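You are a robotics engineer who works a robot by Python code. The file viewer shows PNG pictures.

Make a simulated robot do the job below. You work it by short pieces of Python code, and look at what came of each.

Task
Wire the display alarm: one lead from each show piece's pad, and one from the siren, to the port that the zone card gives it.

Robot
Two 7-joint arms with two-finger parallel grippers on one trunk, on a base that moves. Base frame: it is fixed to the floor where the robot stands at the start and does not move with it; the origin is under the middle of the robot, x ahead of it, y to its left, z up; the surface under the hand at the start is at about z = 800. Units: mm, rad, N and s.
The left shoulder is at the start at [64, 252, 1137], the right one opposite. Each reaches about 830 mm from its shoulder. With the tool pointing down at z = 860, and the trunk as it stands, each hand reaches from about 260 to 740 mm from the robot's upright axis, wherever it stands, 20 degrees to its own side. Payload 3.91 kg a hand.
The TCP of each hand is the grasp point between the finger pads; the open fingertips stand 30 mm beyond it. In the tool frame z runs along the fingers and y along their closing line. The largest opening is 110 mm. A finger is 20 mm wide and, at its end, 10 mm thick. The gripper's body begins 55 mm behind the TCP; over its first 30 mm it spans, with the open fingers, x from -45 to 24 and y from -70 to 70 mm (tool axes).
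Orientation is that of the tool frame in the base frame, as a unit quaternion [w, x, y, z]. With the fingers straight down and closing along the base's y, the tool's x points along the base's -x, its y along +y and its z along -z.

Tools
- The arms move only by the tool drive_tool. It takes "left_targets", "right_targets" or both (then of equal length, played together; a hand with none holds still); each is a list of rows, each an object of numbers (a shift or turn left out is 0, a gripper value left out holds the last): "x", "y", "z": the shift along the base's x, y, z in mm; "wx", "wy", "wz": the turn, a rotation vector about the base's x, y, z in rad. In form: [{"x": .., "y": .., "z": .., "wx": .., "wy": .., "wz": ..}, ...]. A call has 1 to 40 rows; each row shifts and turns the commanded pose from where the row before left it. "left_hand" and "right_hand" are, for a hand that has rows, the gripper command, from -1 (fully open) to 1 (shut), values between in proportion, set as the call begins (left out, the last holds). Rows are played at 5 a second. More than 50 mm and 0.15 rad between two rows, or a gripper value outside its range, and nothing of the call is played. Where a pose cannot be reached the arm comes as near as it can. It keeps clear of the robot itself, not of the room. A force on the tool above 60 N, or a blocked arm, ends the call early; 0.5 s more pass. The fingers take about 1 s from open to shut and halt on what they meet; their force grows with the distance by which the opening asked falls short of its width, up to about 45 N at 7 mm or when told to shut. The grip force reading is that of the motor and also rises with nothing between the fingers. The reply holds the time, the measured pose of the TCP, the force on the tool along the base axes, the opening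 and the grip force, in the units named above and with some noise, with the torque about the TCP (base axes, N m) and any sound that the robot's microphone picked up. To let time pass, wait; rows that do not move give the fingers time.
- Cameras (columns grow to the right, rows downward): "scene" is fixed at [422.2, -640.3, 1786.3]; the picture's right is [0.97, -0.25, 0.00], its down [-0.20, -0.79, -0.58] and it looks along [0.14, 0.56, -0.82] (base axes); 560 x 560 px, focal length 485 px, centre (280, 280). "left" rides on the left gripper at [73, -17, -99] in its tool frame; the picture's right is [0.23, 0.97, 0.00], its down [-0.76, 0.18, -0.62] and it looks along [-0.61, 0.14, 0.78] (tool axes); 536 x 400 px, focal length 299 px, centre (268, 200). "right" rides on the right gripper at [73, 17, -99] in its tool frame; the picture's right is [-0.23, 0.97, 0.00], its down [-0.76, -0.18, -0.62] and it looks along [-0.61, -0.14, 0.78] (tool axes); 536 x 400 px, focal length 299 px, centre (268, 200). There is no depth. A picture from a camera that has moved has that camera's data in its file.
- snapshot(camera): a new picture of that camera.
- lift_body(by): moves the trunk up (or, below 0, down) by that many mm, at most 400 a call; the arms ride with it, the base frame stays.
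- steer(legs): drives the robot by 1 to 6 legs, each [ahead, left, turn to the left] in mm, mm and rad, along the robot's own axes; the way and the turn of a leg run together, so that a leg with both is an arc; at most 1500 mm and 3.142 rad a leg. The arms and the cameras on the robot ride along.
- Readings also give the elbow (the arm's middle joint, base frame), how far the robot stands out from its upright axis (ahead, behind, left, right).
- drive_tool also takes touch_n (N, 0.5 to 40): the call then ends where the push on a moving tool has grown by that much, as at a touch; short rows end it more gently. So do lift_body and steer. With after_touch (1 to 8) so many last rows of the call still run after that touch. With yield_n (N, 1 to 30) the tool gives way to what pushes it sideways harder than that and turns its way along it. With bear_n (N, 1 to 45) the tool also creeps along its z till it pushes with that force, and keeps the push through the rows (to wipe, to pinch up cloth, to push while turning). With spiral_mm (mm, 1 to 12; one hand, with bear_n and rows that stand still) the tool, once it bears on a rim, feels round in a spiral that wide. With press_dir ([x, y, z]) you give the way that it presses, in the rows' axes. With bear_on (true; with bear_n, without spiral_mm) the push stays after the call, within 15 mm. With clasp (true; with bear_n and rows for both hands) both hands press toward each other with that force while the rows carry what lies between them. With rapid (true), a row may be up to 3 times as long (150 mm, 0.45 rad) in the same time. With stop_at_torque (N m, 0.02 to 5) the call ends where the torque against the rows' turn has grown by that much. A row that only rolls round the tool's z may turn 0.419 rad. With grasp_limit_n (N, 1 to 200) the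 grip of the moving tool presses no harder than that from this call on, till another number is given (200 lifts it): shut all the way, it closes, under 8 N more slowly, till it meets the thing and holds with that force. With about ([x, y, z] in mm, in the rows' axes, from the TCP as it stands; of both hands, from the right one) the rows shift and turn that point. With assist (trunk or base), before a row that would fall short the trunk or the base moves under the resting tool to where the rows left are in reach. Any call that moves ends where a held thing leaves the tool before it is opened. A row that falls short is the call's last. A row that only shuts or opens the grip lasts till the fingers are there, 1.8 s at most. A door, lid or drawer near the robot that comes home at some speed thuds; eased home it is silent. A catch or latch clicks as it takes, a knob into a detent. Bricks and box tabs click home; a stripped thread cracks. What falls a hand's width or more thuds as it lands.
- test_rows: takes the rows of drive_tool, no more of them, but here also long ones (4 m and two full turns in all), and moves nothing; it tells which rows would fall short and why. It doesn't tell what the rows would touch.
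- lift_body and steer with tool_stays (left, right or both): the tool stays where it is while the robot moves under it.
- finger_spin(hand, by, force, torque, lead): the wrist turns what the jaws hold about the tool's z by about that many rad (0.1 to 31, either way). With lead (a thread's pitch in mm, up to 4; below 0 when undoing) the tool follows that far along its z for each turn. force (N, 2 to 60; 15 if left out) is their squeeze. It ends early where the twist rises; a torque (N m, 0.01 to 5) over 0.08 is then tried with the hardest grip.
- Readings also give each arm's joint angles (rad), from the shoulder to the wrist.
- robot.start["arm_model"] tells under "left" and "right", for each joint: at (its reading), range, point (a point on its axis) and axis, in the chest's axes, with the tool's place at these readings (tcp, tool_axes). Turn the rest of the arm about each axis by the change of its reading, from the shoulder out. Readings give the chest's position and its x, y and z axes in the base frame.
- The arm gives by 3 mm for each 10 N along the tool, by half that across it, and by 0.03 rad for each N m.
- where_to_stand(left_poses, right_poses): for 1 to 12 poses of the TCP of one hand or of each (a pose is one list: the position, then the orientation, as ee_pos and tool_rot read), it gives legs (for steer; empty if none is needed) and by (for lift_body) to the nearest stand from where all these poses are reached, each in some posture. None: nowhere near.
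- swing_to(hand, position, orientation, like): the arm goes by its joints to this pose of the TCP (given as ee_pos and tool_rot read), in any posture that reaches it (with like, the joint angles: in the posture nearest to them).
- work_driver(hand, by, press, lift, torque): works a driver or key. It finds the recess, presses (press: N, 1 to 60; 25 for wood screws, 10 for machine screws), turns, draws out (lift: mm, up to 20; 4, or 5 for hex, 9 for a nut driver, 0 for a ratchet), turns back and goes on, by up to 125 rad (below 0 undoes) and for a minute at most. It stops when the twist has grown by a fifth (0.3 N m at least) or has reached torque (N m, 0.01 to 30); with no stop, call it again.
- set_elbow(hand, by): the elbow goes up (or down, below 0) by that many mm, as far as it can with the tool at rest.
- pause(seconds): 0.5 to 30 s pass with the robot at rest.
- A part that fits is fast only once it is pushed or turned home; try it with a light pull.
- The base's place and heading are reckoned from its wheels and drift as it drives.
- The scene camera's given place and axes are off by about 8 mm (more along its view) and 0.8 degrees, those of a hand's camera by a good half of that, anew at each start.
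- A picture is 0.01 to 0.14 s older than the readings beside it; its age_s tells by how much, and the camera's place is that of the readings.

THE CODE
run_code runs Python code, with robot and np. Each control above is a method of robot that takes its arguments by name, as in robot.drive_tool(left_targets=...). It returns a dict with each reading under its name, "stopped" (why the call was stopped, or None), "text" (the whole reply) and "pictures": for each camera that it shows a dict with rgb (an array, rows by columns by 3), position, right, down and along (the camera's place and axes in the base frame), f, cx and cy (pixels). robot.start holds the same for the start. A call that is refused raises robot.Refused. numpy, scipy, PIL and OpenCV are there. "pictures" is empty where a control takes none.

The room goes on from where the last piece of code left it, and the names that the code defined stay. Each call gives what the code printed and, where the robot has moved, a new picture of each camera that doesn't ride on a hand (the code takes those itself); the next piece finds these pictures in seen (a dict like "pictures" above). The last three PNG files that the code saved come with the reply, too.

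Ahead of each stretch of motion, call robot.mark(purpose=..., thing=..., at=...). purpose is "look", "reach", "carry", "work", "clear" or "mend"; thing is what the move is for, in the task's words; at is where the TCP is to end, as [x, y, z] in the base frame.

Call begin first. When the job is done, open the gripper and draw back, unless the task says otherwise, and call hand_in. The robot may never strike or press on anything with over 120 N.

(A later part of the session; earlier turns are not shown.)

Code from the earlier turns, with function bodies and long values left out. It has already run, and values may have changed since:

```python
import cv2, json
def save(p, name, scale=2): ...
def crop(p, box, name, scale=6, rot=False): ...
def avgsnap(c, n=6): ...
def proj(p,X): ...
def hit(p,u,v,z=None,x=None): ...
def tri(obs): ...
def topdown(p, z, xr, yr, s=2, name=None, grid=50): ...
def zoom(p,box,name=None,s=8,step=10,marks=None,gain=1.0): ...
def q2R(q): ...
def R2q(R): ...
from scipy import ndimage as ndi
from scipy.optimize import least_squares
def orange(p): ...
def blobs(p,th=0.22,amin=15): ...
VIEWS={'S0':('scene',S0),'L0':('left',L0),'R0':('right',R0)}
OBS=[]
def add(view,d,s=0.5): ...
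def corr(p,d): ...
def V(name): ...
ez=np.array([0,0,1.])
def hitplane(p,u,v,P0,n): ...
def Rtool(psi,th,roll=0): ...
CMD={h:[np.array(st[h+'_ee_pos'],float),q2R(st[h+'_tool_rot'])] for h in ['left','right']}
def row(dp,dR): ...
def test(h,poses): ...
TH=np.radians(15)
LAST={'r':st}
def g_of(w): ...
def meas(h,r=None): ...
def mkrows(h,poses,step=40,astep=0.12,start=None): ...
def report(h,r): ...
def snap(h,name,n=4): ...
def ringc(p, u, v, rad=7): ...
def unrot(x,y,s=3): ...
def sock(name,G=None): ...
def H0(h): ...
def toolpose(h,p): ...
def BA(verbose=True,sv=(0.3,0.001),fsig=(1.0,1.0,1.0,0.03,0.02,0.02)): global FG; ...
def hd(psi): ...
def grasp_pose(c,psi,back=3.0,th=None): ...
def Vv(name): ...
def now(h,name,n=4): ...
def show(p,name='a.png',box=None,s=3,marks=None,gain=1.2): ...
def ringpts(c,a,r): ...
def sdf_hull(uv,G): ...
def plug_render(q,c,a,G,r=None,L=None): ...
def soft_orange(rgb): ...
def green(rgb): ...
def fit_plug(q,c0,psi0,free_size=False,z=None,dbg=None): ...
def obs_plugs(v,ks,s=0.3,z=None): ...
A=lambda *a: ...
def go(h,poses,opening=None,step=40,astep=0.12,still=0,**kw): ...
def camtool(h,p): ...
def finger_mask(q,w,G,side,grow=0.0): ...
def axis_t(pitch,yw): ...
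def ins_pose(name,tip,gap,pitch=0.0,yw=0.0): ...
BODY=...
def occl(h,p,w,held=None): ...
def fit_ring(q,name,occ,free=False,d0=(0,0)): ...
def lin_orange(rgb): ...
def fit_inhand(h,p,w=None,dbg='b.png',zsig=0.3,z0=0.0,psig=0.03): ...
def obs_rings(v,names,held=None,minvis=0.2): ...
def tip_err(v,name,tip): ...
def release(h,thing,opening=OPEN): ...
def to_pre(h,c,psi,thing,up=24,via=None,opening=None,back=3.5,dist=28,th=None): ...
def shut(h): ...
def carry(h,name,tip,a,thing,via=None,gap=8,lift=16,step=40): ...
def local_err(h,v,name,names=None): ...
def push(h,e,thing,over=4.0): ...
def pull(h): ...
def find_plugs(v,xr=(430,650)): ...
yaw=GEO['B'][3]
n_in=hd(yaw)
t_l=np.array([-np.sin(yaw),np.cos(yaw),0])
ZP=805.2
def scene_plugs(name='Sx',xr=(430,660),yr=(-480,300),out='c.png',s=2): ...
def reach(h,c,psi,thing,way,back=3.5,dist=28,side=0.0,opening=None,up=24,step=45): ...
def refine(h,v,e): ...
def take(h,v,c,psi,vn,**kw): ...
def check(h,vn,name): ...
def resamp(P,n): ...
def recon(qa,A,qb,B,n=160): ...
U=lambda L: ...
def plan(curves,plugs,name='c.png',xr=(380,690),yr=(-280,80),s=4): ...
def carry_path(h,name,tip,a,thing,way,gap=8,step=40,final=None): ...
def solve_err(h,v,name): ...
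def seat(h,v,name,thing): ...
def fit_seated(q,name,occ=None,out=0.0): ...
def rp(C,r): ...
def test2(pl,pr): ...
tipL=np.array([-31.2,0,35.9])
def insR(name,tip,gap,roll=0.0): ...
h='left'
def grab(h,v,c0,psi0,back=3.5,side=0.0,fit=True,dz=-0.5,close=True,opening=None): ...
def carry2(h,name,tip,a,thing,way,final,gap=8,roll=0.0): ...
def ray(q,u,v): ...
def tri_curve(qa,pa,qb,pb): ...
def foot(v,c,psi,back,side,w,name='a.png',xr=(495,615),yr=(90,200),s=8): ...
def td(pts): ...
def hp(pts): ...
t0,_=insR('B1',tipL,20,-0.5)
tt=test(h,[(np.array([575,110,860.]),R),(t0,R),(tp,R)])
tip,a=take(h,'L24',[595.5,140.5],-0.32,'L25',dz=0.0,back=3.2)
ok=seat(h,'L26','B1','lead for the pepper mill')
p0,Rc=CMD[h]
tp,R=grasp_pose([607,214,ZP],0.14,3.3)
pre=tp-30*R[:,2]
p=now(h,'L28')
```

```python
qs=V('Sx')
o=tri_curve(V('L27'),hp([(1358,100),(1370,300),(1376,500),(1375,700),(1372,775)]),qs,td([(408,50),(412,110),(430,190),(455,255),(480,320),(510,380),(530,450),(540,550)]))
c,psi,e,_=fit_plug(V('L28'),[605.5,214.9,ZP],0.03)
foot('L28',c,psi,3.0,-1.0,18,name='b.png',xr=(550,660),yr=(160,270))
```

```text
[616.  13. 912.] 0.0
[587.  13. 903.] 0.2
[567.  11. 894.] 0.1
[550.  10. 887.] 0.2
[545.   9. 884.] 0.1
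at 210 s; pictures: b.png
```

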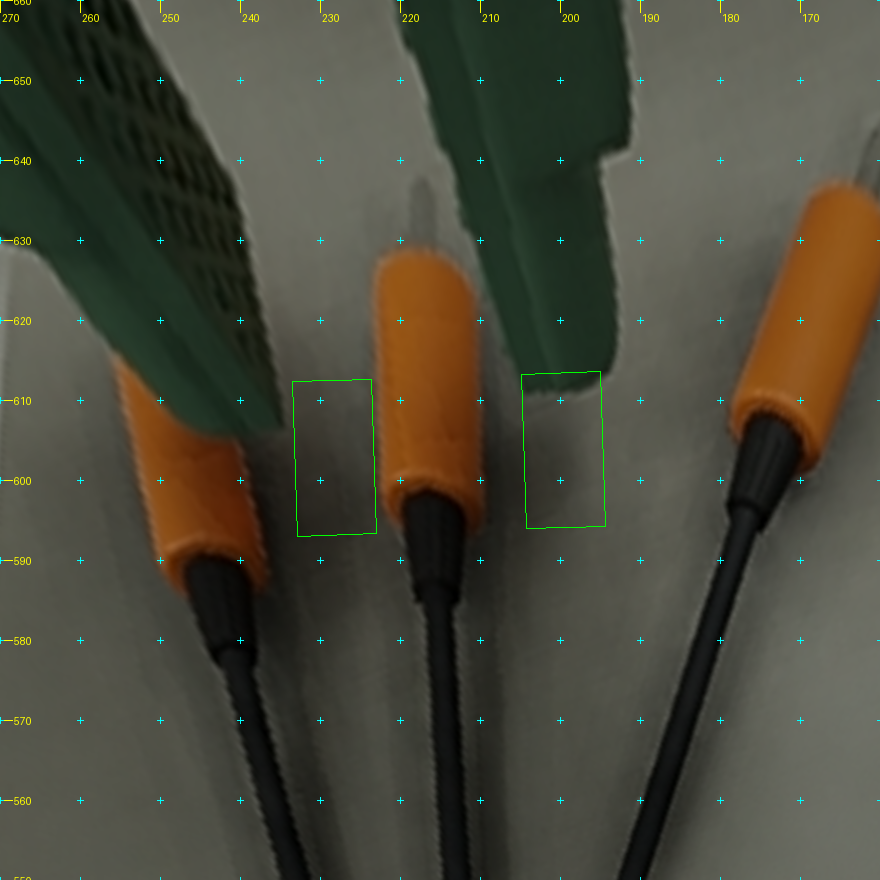

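```python
tip,a=take(h,'L28',[605.5,214.9],0.03,'L29',dz=0.0,back=3.0,side=-0.6,opening=18.8)
r=carry2(h,'B3',tip,a,'lead for the flask',way=[(590,211,862,0.03,0,32),(574,180,925,0.0,0,42),(562,120,952,-0.05,0,42),(558,20,953,yaw,0,42),(557,-15,942,yaw,0,38),(564,-16,890,yaw,0,30)],final=[(-11,-4,16,20),(-7,0,2,15)])
e=check(h,'L30','B3')
res=scene_plugs(out='c.png')
```

```text
plug [605.5 214.9 805.2] 0.033 0.11
t=211.2 left pos [596.7 213.2 831. ] err [-0.6 -1.6  0.1] [-0.    -0.003  0.002] F [-0.8, 0.0, 4.6] M [0.0, 0.05, 0.01] open 18.6 gf 0.0 stopped: None
t=211.8 left pos [596.9 213.2 831. ] err [-0.4 -1.6 -1. ] [ 0.002 -0.005 -0.   ] F [0.2, -0.4, 0.2] M [0.0, -0.02, 0.04] open 10.3 gf 44.7 stopped: None
L29 true tool [595.8 213.6 831.3] minus cmd [-1.46 -1.23 -0.73] [-0.0006 -0.0043  0.002 ]
in hand: ahead 4.29 y 0.15 up 0.01 pitch 0.007 yaw 0.001 rms 0.058 tip [-31.15   0.17  35.52] px [265.3 201.4]
t=215.2 left pos [580.9  -7.  856.9] err [-0.1 -0.7 -0.9] [-0.003  0.003  0.004] F [-0.7, 0.8, 0.3] M [0.02, -0.01, 0.0] open 10.3 gf 44.9 stopped: None
L30 true tool [579.6  -6.7 857.7] minus cmd [-1.41 -0.33 -0.14] [-0.002   0.0017  0.0055]
in hand: ahead 4.33 y 0.02 up -0.01 pitch 0.004 yaw -0.001 rms 0.057 tip [-31.2   -0.01  35.48] px [265.  201.5]
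rings {}
Traceback (most recent call last):
  File "code112", line 3, in <module>
    e=check(h,'L30','B3')
  File "code51", line 10, in check
    e=local_err(h,vn,name); show(p); return e
  File "code30", line 19, in local_err
    t,R=TOOL[v]; e=sock(name)+d[0]*t_l+d[1]*ez-(t+R@tip)
                              ~^^^
IndexError: invalid index to scalar variable.
at 215 s; pictures: scene
```

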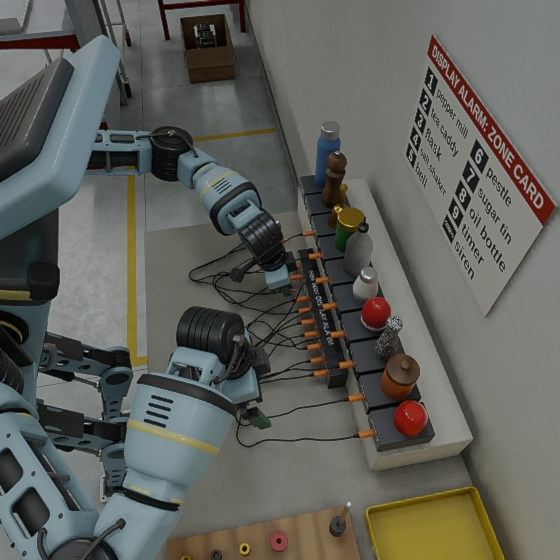

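```python
def fit_rim(q,name,occ=None,dbg=False):
    C=sock(name); rgb=q['rgb'].astype(float); g=rgb.min(2)   # white rim: high min channel; plug and face: low
    uv=proj(q,C)
    if not(10<uv[0]<526 and 10<uv[1]<390): return None
    th=np.linspace(0,2*np.pi,90,endpoint=False); U=np.cos(th)[:,None]*t_l+np.sin(th)[:,None]*ez
    def samp(P): 
        w=proj(q,P)-0.5; return ndi.map_coordinates(g,[w[...,1],w[...,0]],order=3)
    # edge points: outer edge of the white rim along each radius
    pts=[]
    rs=np.arange(4.0,10.5,0.1)
    x=np.zeros(2)
    for it in range(3):
        C2=C+x[0]*t_l+x[1]*ez; pts=[]
        for k in range(len(th)):
            Pe=C2+7.05*U[k]; w=proj(q,Pe)
            _,sb=plug_render(q,C2-14.5*n_in,n_in,w[None])
            if sb[0]<1.3: continue
            if occ is not None and occ[int(w[1]),int(w[0])]: continue
            I=samp(C2+rs[:,None]*U[k]); j=int(np.argmax(I[:45])); lo=np.median(I[-8:])
            if I[j]-lo<25: continue
            half=(I[j]+lo)/2; jj=j+np.argmax(I[j:]<half)
            if jj<=j: continue
            r_=rs[jj-1]+0.1*(I[jj-1]-half)/(I[jj-1]-I[jj]); pts.append((x[0]+r_*np.cos(th[k]),x[1]+r_*np.sin(th[k])))
        if len(pts)<12: return None
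        pts=np.array(pts); s=least_squares(lambda x:np.hypot(*(pts-x).T)-7.2,x,loss='soft_l1',f_scale=0.2); x=s.x
    return np.round(x,2),round(float(np.sqrt((s.fun**2).mean())),2),len(pts),proj(q,C+x[0]*t_l+x[1]*ez)
def occ_hand(h,p,w):
    q=camtool(h,p); vs,us=np.mgrid[0:400,0:536]; G=np.stack([us.ravel()+.5,vs.ravel()+.5],1)
    m=(finger_mask(q,w,G,1,0.8)|finger_mask(q,w,G,-1,0.8)).reshape(400,536)
    b=np.zeros((400,536),np.uint8); cv2.fillPoly(b,[BODY[h].astype(np.int32)],1); return m|(b>0)
for v in ['L14','L15','L26','L27','L30']:
    oc=occ_hand(h,VIEWS[v][1],10.3); print(v,'free B3:',(lambda o: None if o is None else (np.round(o[0],2),round(o[2],2)))(fit_ring(V(v),'B3',occl(h,VIEWS[v][1],10.3))))
    for i in range(1,10):
        if i==3: continue
        o=fit_rim(V(v),'B%d'%i,oc)
        if o: print('   B%d'%i,o[:3])
p=VIEWS['L30'][1]; show(p,marks=[proj(V('L30'),sock('B%d'%i)) for i in range(1,9)])
res=scene_plugs(out='c.png')
```

```text
L14 free B3: (array([-0.17,  1.06]), np.float64(0.45))
   B2 (array([-0.17,  1.27]), 0.07, 21)
   B6 (array([-0.48,  1.04]), 0.11, 48)
   B7 (array([-0.45,  1.13]), 0.08, 52)
   B8 (array([-0.79,  1.09]), 0.12, 53)
   B9 (array([-0.69,  1.13]), 0.19, 38)
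L15 free B3: (array([ 0.83, -0.64]), np.float64(1.02))
   B1 (array([ 1.07, -0.51]), 0.09, 34)
   B2 (array([ 0.98, -0.64]), 0.12, 54)
   B6 (array([-0.03, -0.83]), 1.29, 48)
   B7 (array([ 0.17, -0.8 ]), 0.09, 52)
   B8 (array([-0.17, -0.87]), 0.12, 53)
   B9 (array([-0.29, -0.94]), 0.09, 28)
L26 free B3: (array([0.5 , 0.51]), np.float64(1.02))
   B2 (array([0.45, 0.35]), 0.46, 27)
   B4 (array([0.5 , 0.41]), 0.15, 51)
   B5 (array([0.55, 0.81]), 0.53, 36)
   B6 (array([0.93, 0.46]), 0.11, 52)
   B7 (array([1.4 , 0.39]), 0.56, 39)
   B8 (array([1.24, 0.41]), 0.22, 42)
L27 free B3: (array([-0.38,  0.99]), np.float64(1.03))
   B2 (array([-0.16,  0.91]), 0.08, 22)
   B4 (array([-0.6 ,  0.93]), 0.14, 53)
   B5 (array([-0.77,  0.97]), 0.11, 49)
   B6 (array([-0.65,  0.99]), 0.19, 46)
   B7 (array([-0.59,  1.  ]), 0.21, 44)
L30 free B3: None
   B1 (array([1.  , 0.67]), 0.12, 30)
   B4 (array([0.47, 0.62]), 0.09, 51)
   B5 (array([0.2 , 0.55]), 0.09, 52)
   B6 (array([0.1, 0.6]), 0.12, 32)
   B7 (array([-0.04,  0.65]), 0.1, 52)
scene: [(624, 45, -0.1, 28), (622, -22, 0.12, 32), (616, -54, 0.05, 36), (616, -88, 0.01, 48), (613, -121, -0.04, 53), (610, -154, -0.05, 55), (608, -187, -0.02, 54), (607, -220, 0.01, 68), (658, -371, -0.06, 91)]
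at 215 s; pictures: a.png, c.png
```

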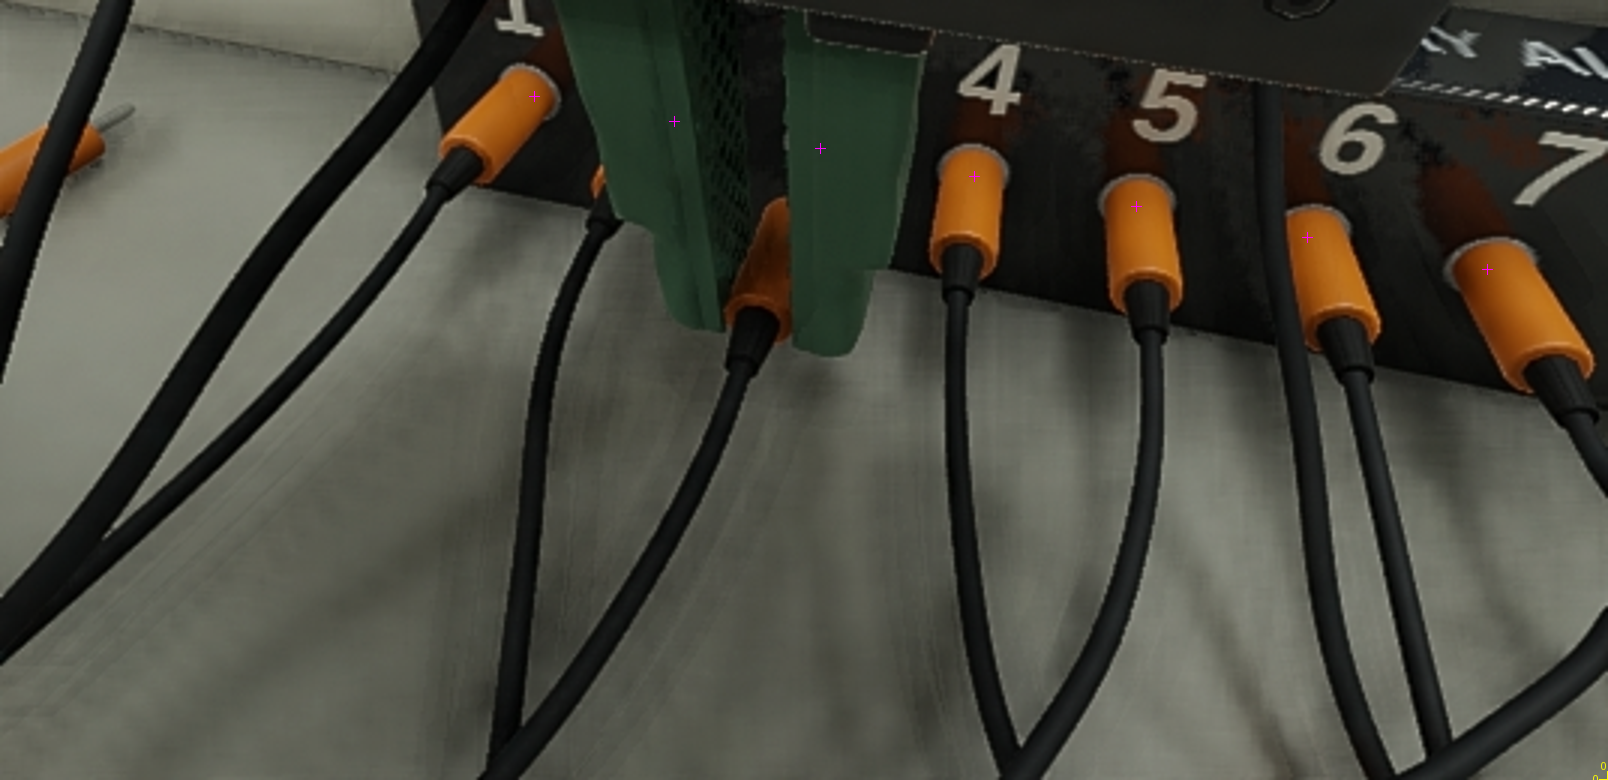

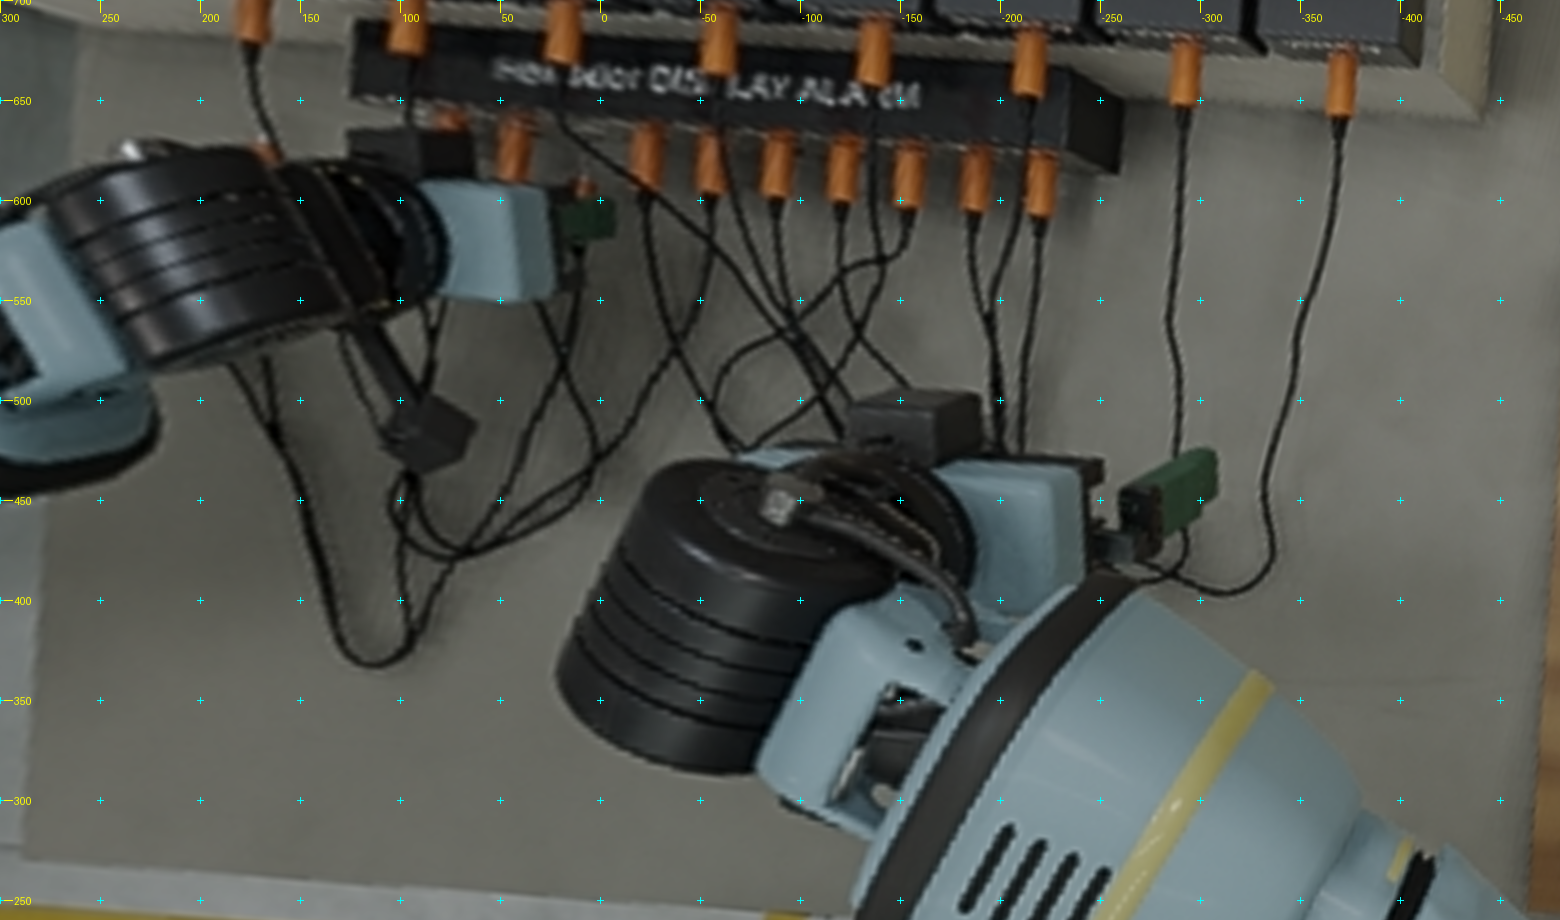

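```python
def obs_rims(v,names):
    hh,p=VIEWS[v]; oc=occ_hand(hh,p,LAST['r'][hh+'_opening']); out={}
    for n in names:
        o=fit_rim(V(v),n,oc)
        if o and o[1]<0.2 and o[2]>=20: OBS.append((v,n,o[3][0],o[3][1],0.3)); out[n]=o[0].tolist()
    print('rims',out)
obs_rims('L30',['B1','B4','B5','B6','B7'])
ok=seat(h,'L30','B3','lead for the flask'); print(ok)
p=now(h,'L31'); show(p)
res=scene_plugs(out='c.png')
```

```text
rims {'B1': [1.0, 0.67], 'B4': [0.47, 0.62], 'B5': [0.2, 0.55], 'B6': [0.1, 0.6], 'B7': [-0.04, 0.65]}
solved gap, left, up: [8.62 0.73 1.39]
t=217.6 left pos [605.6  -7.  858.3] err [-3.5  0.5 -0.5] [0.001 0.013 0.004] F [-7.9, 2.1, -0.1] M [0.11, 0.17, 0.06] open 10.3 gf 45.0 stopped: None
   >> ['heard: snap']
depth 15.5 True
t=218.3 left pos [605.2  -6.5 857.8] err [ 0.9  0.7 -1. ] [-0.003 -0.003 -0.004] F [3.9, -1.9, -1.8] M [-0.06, -0.08, 0.0] open 10.3 gf 45.3 stopped: None
gave 0.43 pull 4.0
True
L31 true tool [603.6  -7.  857.4] minus cmd [-0.63  0.18 -1.38] [-0.0027 -0.003  -0.0037]
scene: [(621, -22, 0.03, 30), (616, -55, 0.05, 37), (616, -88, 0.01, 48), (613, -120, -0.03, 54), (610, -154, -0.04, 56), (608, -187, -0.02, 54), (607, -220, 0.01, 68), (658, -371, -0.06, 91)]
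at 218 s; pictures: scene, a.png, c.png
```

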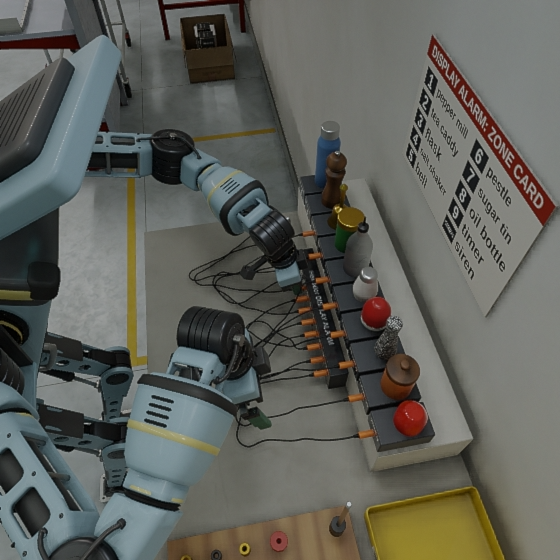

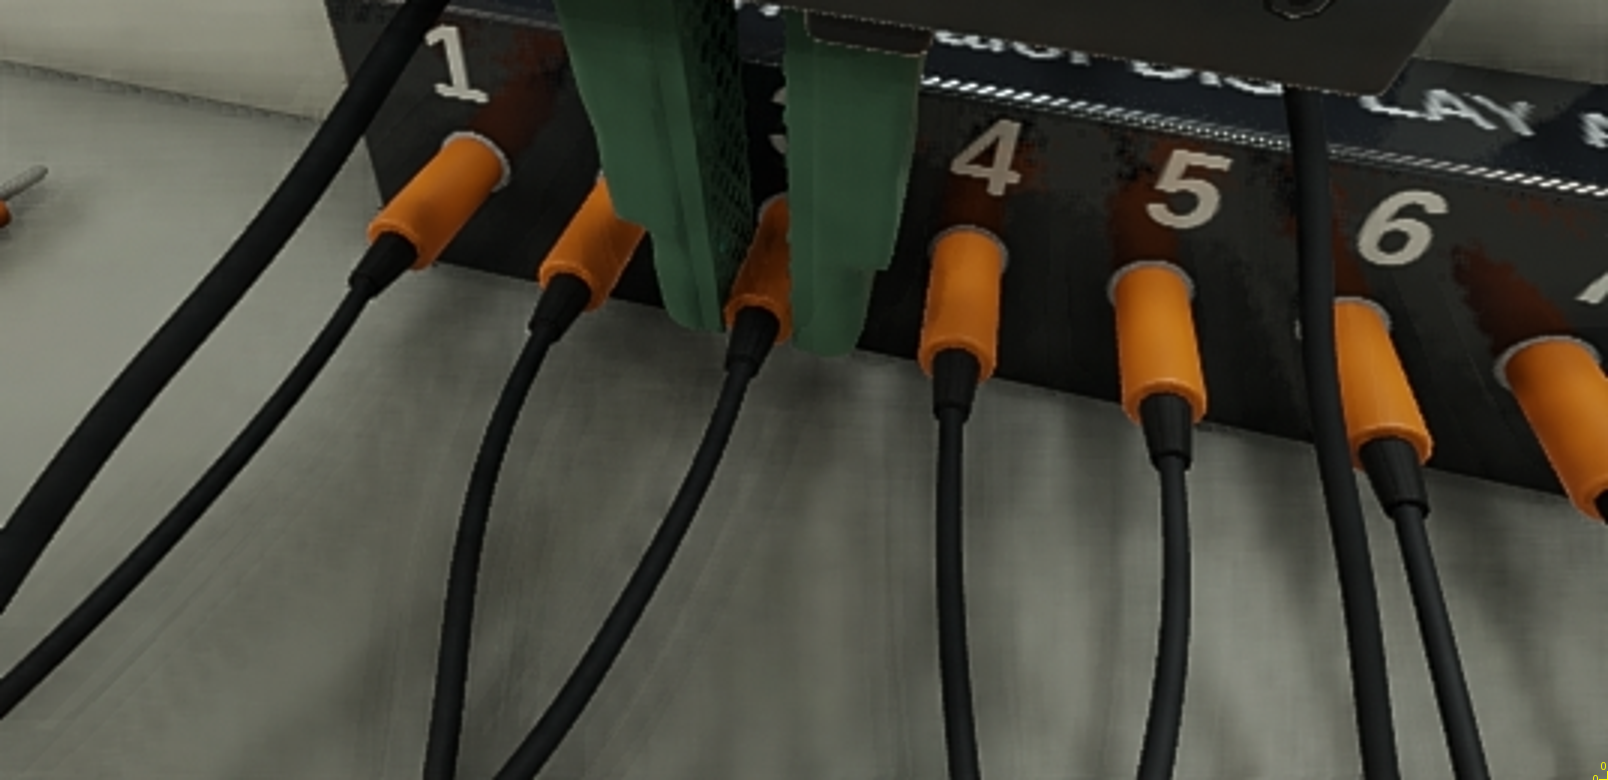

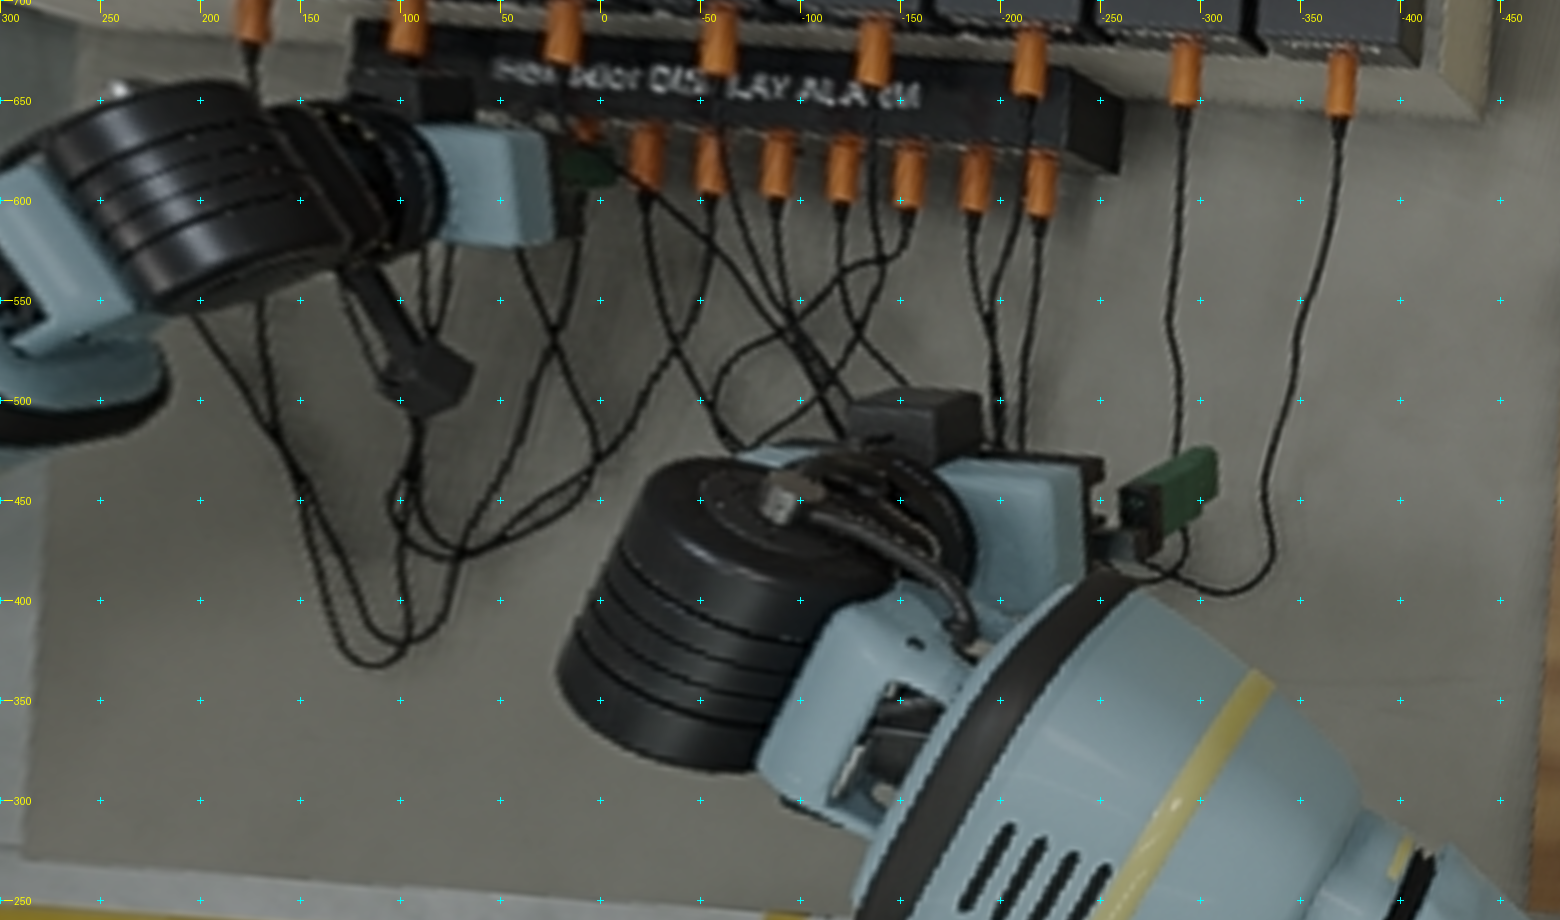

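```python
release(h,'lead for the flask',opening=21)
p0,Rc=CMD[h]
robot.mark(purpose='reach',thing='lead for the flask',at=[585,235,831])
r=go(h,[(p0-28*Rc[:,2]-5*n_in-2*t_l,Rc,29),(np.array([573,-8,945.]),Rc,35),(np.array([562,40,958.]),Rc,45),(np.array([558,150,940.]),Rtool(0.05,TH),45)],astep=0.145)
p=now(h,'L32'); show(p); find_plugs('L32')
res=scene_plugs(out='c.png')
```

```text
t=219.5 left pos [604.8  -8.7 858.2] err [ 0.5 -1.5 -0.6] [-0.003 -0.005 -0.004] F [-0.6, 0.0, -0.5] M [0.04, 0.03, 0.03] open 21.2 gf 0.1 stopped: None
t=221.9 left pos [556.3 150.1 939.2] err [-1.7  0.1 -0.8] [-0.006 -0.001 -0.004] F [-0.9, 0.8, 0.0] M [0.0, 0.0, 0.02] open 21.2 gf 0.1 stopped: None
L32 true tool [557.4 150.4 939. ] minus cmd [-0.61  0.43 -1.01] [-0.0058 -0.0005 -0.0043]
  [598.2 243.1 805.2] 0.57 rms 0.1 340
  [615.4 170.  805.2] -0.12 rms 0.11 356
  [645.3  44.1 805.2] -0.09 rms 0.39 294
  [639.9  10.9 805.2] 0.01 rms 0.43 581
  [642.3 -23.9 805.2] -0.4 rms 0.39 459
  [637.1 -61.2 805.2] -0.03 rms 0.24 450
scene: [(628, 77, 0.07, 34), (623, 44, -0.01, 39), (618, 11, 0.12, 29), (622, -22, 0.08, 41), (616, -54, 0.06, 39), (616, -88, 0.01, 48), (614, -120, -0.03, 55), (611, -154, -0.04, 57), (608, -187, -0.01, 56), (607, -220, 0.03, 68), (658, -371, -0.06, 91)]
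at 222 s; pictures: scene, a.png, c.png
```

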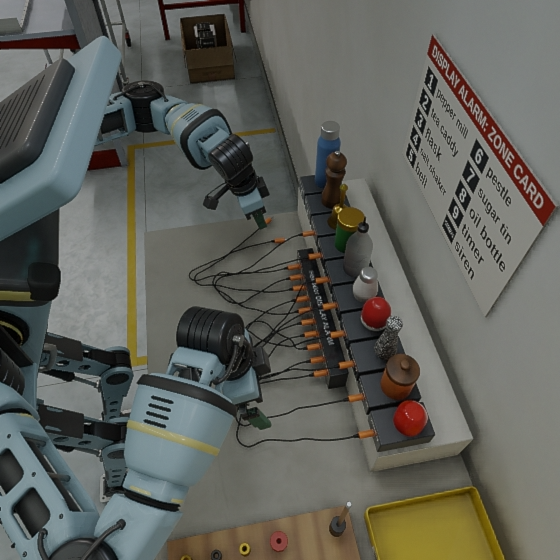

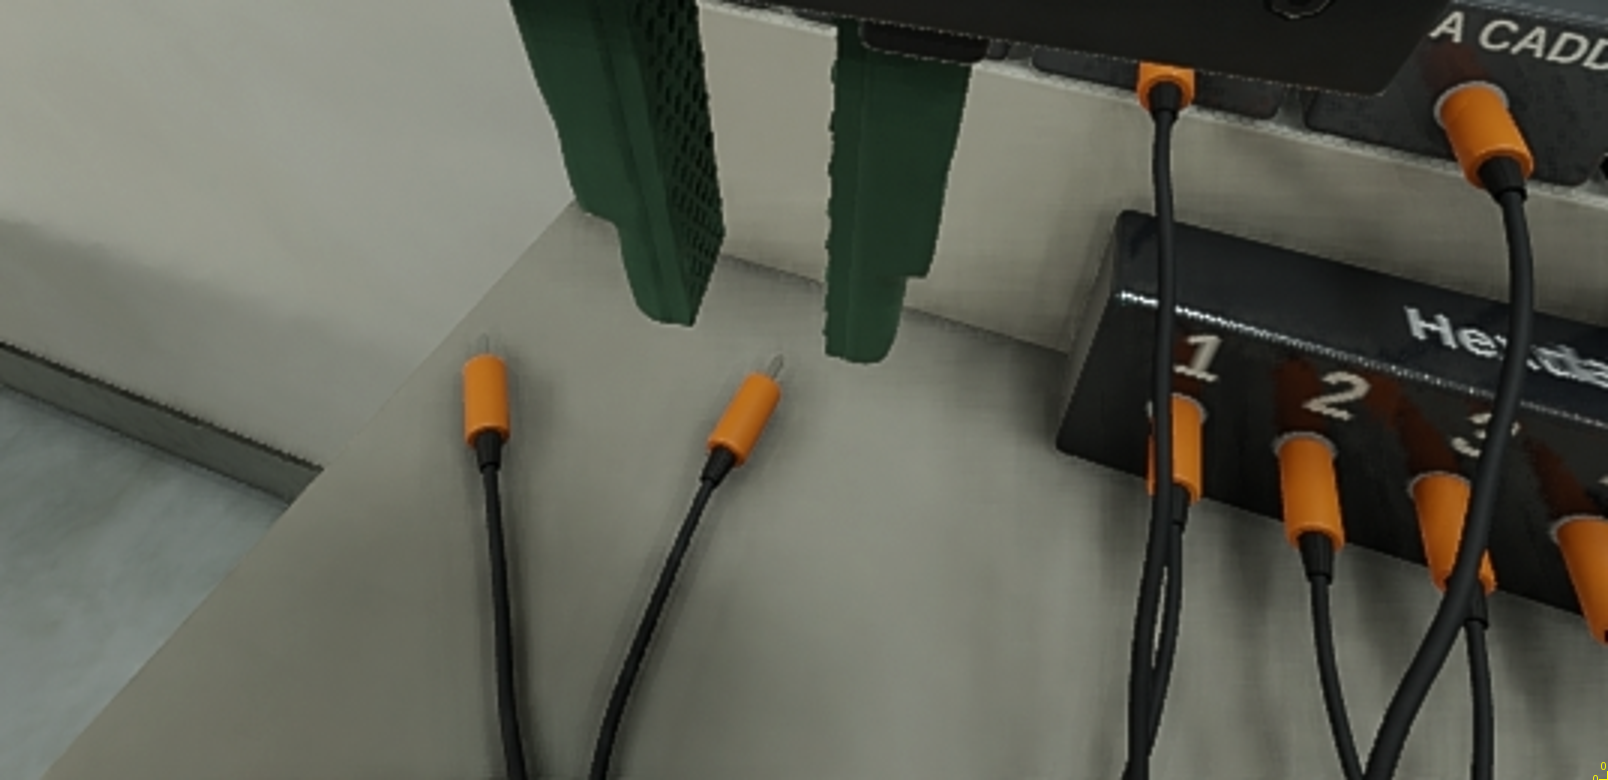

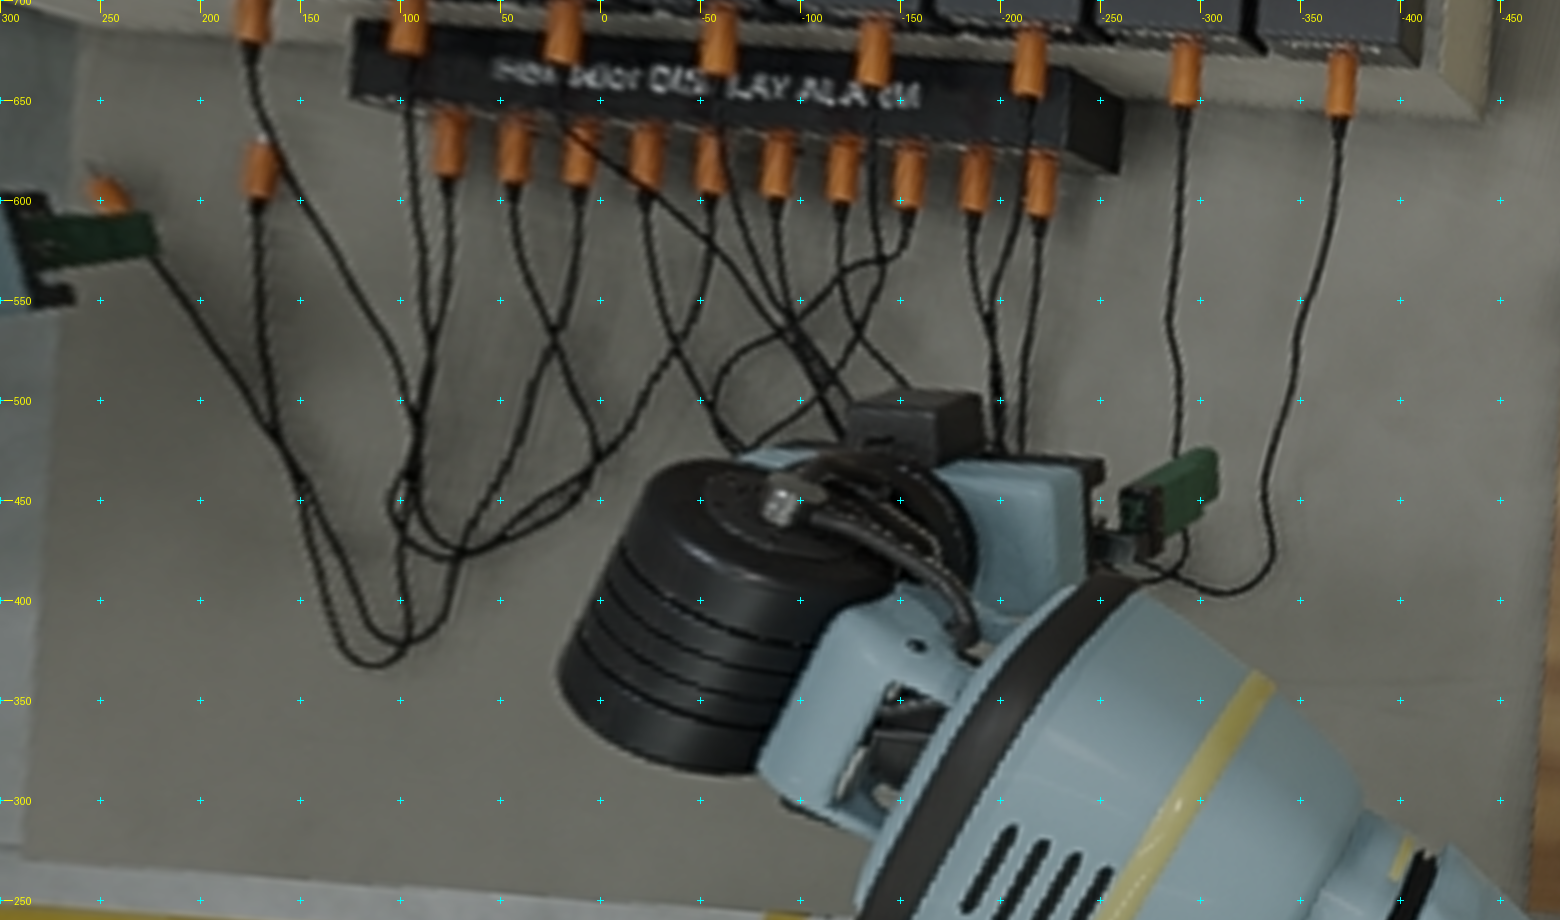

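```python
tp,R=grasp_pose([598.2,243.1,ZP],0.57,3.2); tt=test(h,[(tp-30*R[:,2],R),(tp,R)]); print(tt); assert 'every row' in tt
r=reach(h,[598.2,243.1,ZP],0.57,'lead for the flask',way=[(570,205,905,0.4)],back=3.2,dist=24,up=0)
p=now(h,'L33'); show(p); find_plugs('L33')
```

```text
every row is in reach
t=223.5 left pos [583.8 234.4 853.2] err [-0.6  0.1 -1.3] [-0.002  0.002 -0.004] F [0.3, 0.0, 0.7] M [-0.01, 0.0, 0.05] open 21.2 gf 0.1 stopped: None
L33 true tool [583.1 234.4 852.2] minus cmd [-1.31  0.14 -2.26] [-0.0002  0.0007 -0.0011]
  [595.7 241.3 805.2] 0.57 rms 0.13 723
  [613.2 168.7 805.2] -0.12 rms 0.11 1323
at 224 s; pictures: scene, a.png
```

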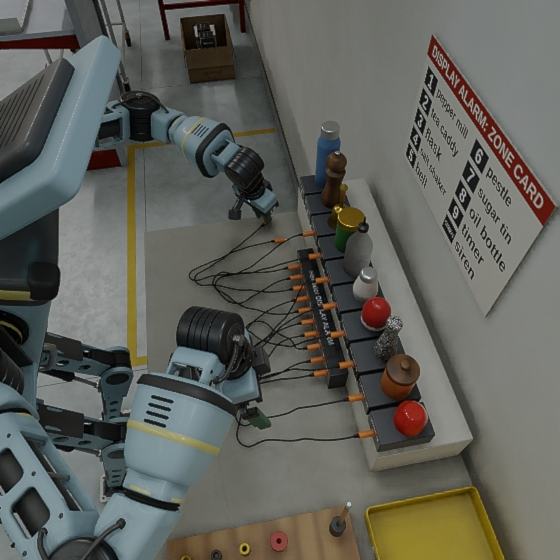

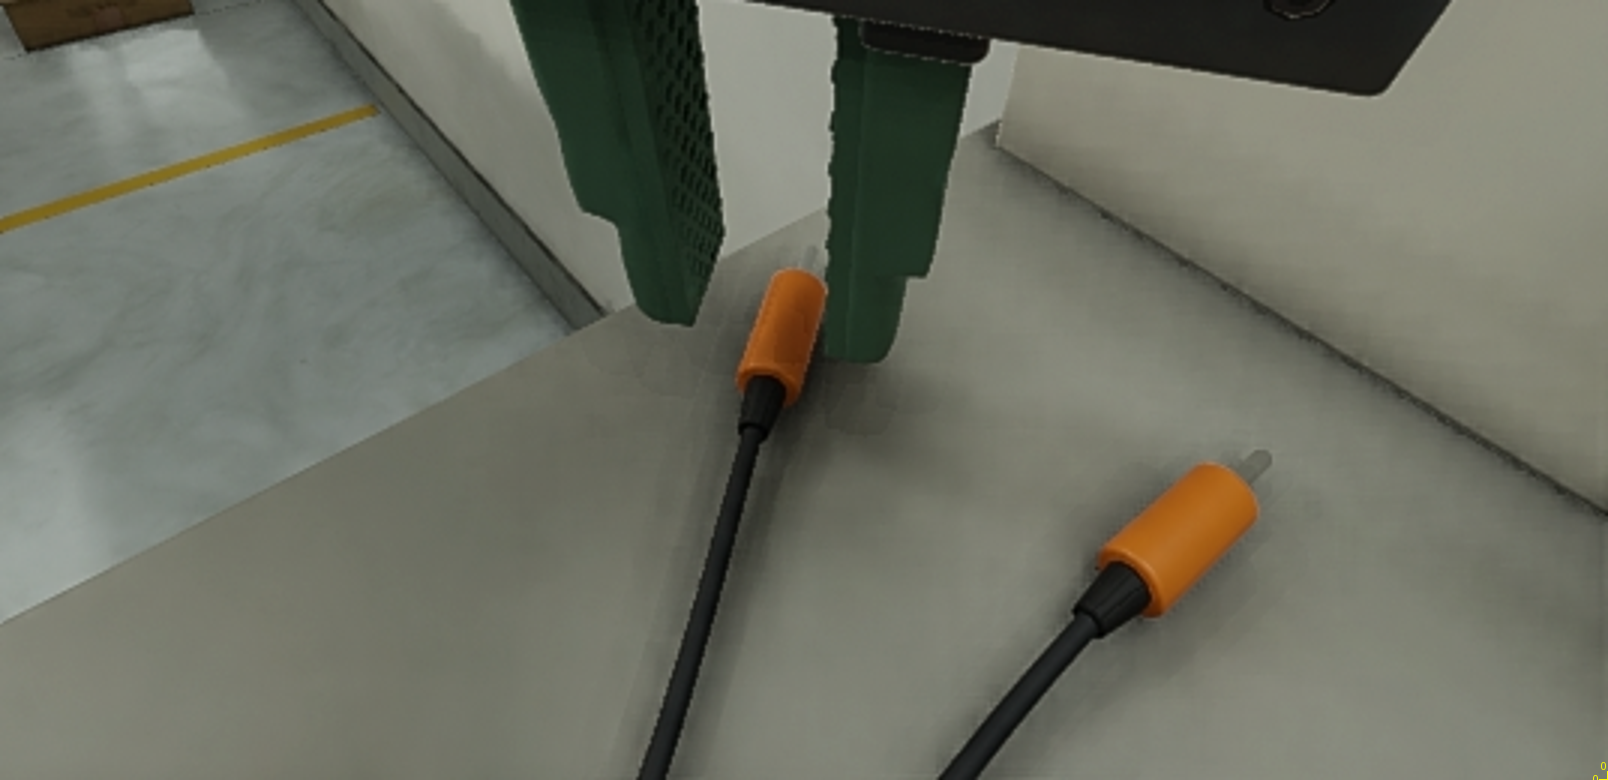

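```python
tip,a=take(h,'L33',[595.7,241.3],0.57,'L34',dz=0.8,back=3.2)
r=carry2(h,'D1',tip,a,'lead for the flask',way=[(587,235,858,0.47,0,28),(600,227,925,0.12,0,35)],final=[(-14,0,0,35)])
e=check(h,'L35','D1')
res=scene_plugs(out='c.png')
```

```text
plug [595.7 241.3 805.2] 0.574 0.13
t=224.4 left pos [586.3 236.1 830.5] err [-2.2  0.5 -1.2] [ 0.    -0.002  0.003] F [0.3, 1.6, 1.7] M [0.03, 0.04, -0.04] open 21.3 gf 0.6 stopped: None
t=225.2 left pos [586.5 235.7 830.5] err [-2.   0.1 -1.4] [ 0.    -0.002  0.003] F [0.5, 0.8, 2.5] M [0.02, 0.03, -0.01] open 10.4 gf 45.0 stopped: None
L34 true tool [588.5 235.1 831.2] minus cmd [-0.03 -0.51 -0.71] [ 0.0019 -0.0029  0.0022]
in hand: ahead 6.03 y 0.06 up -0.00 pitch -0.000 yaw -0.001 rms 0.069 tip [-32.87   0.05  35.8 ] px [264.4 203.3]
t=227.0 left pos [634.7 219.9 940.3] err [-0.3 -1.1 -1.3] [0.001 0.001 0.002] F [-0.1, -0.5, -0.5] M [0.0, 0.04, -0.02] open 10.4 gf 44.9 stopped: None
L35 true tool [633.9 219.5 940.6] minus cmd [-1.07 -1.46 -0.92] [-0.0009  0.0002  0.0033]
in hand: ahead 5.55 y 0.09 up -0.00 pitch 0.003 yaw -0.002 rms 0.073 tip [-32.38   0.04  35.78] px [264.6 202.7]
rings {'D2': ([-0.36, 0.62], 1.03)}
gap, left, up: [8.97 1.06 1.55]
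scene: [(628, 77, 0.07, 34), (623, 44, -0.03, 40), (618, 11, 0.17, 30), (622, -22, 0.08, 41), (616, -54, 0.06, 39), (616, -88, 0.01, 48), (614, -121, -0.01, 54), (611, -154, -0.02, 58), (609, -187, -0.04, 58), (607, -220, 0.03, 68), (658, -370, -0.05, 92)]
at 227 s; pictures: scene, a.png, c.png
```

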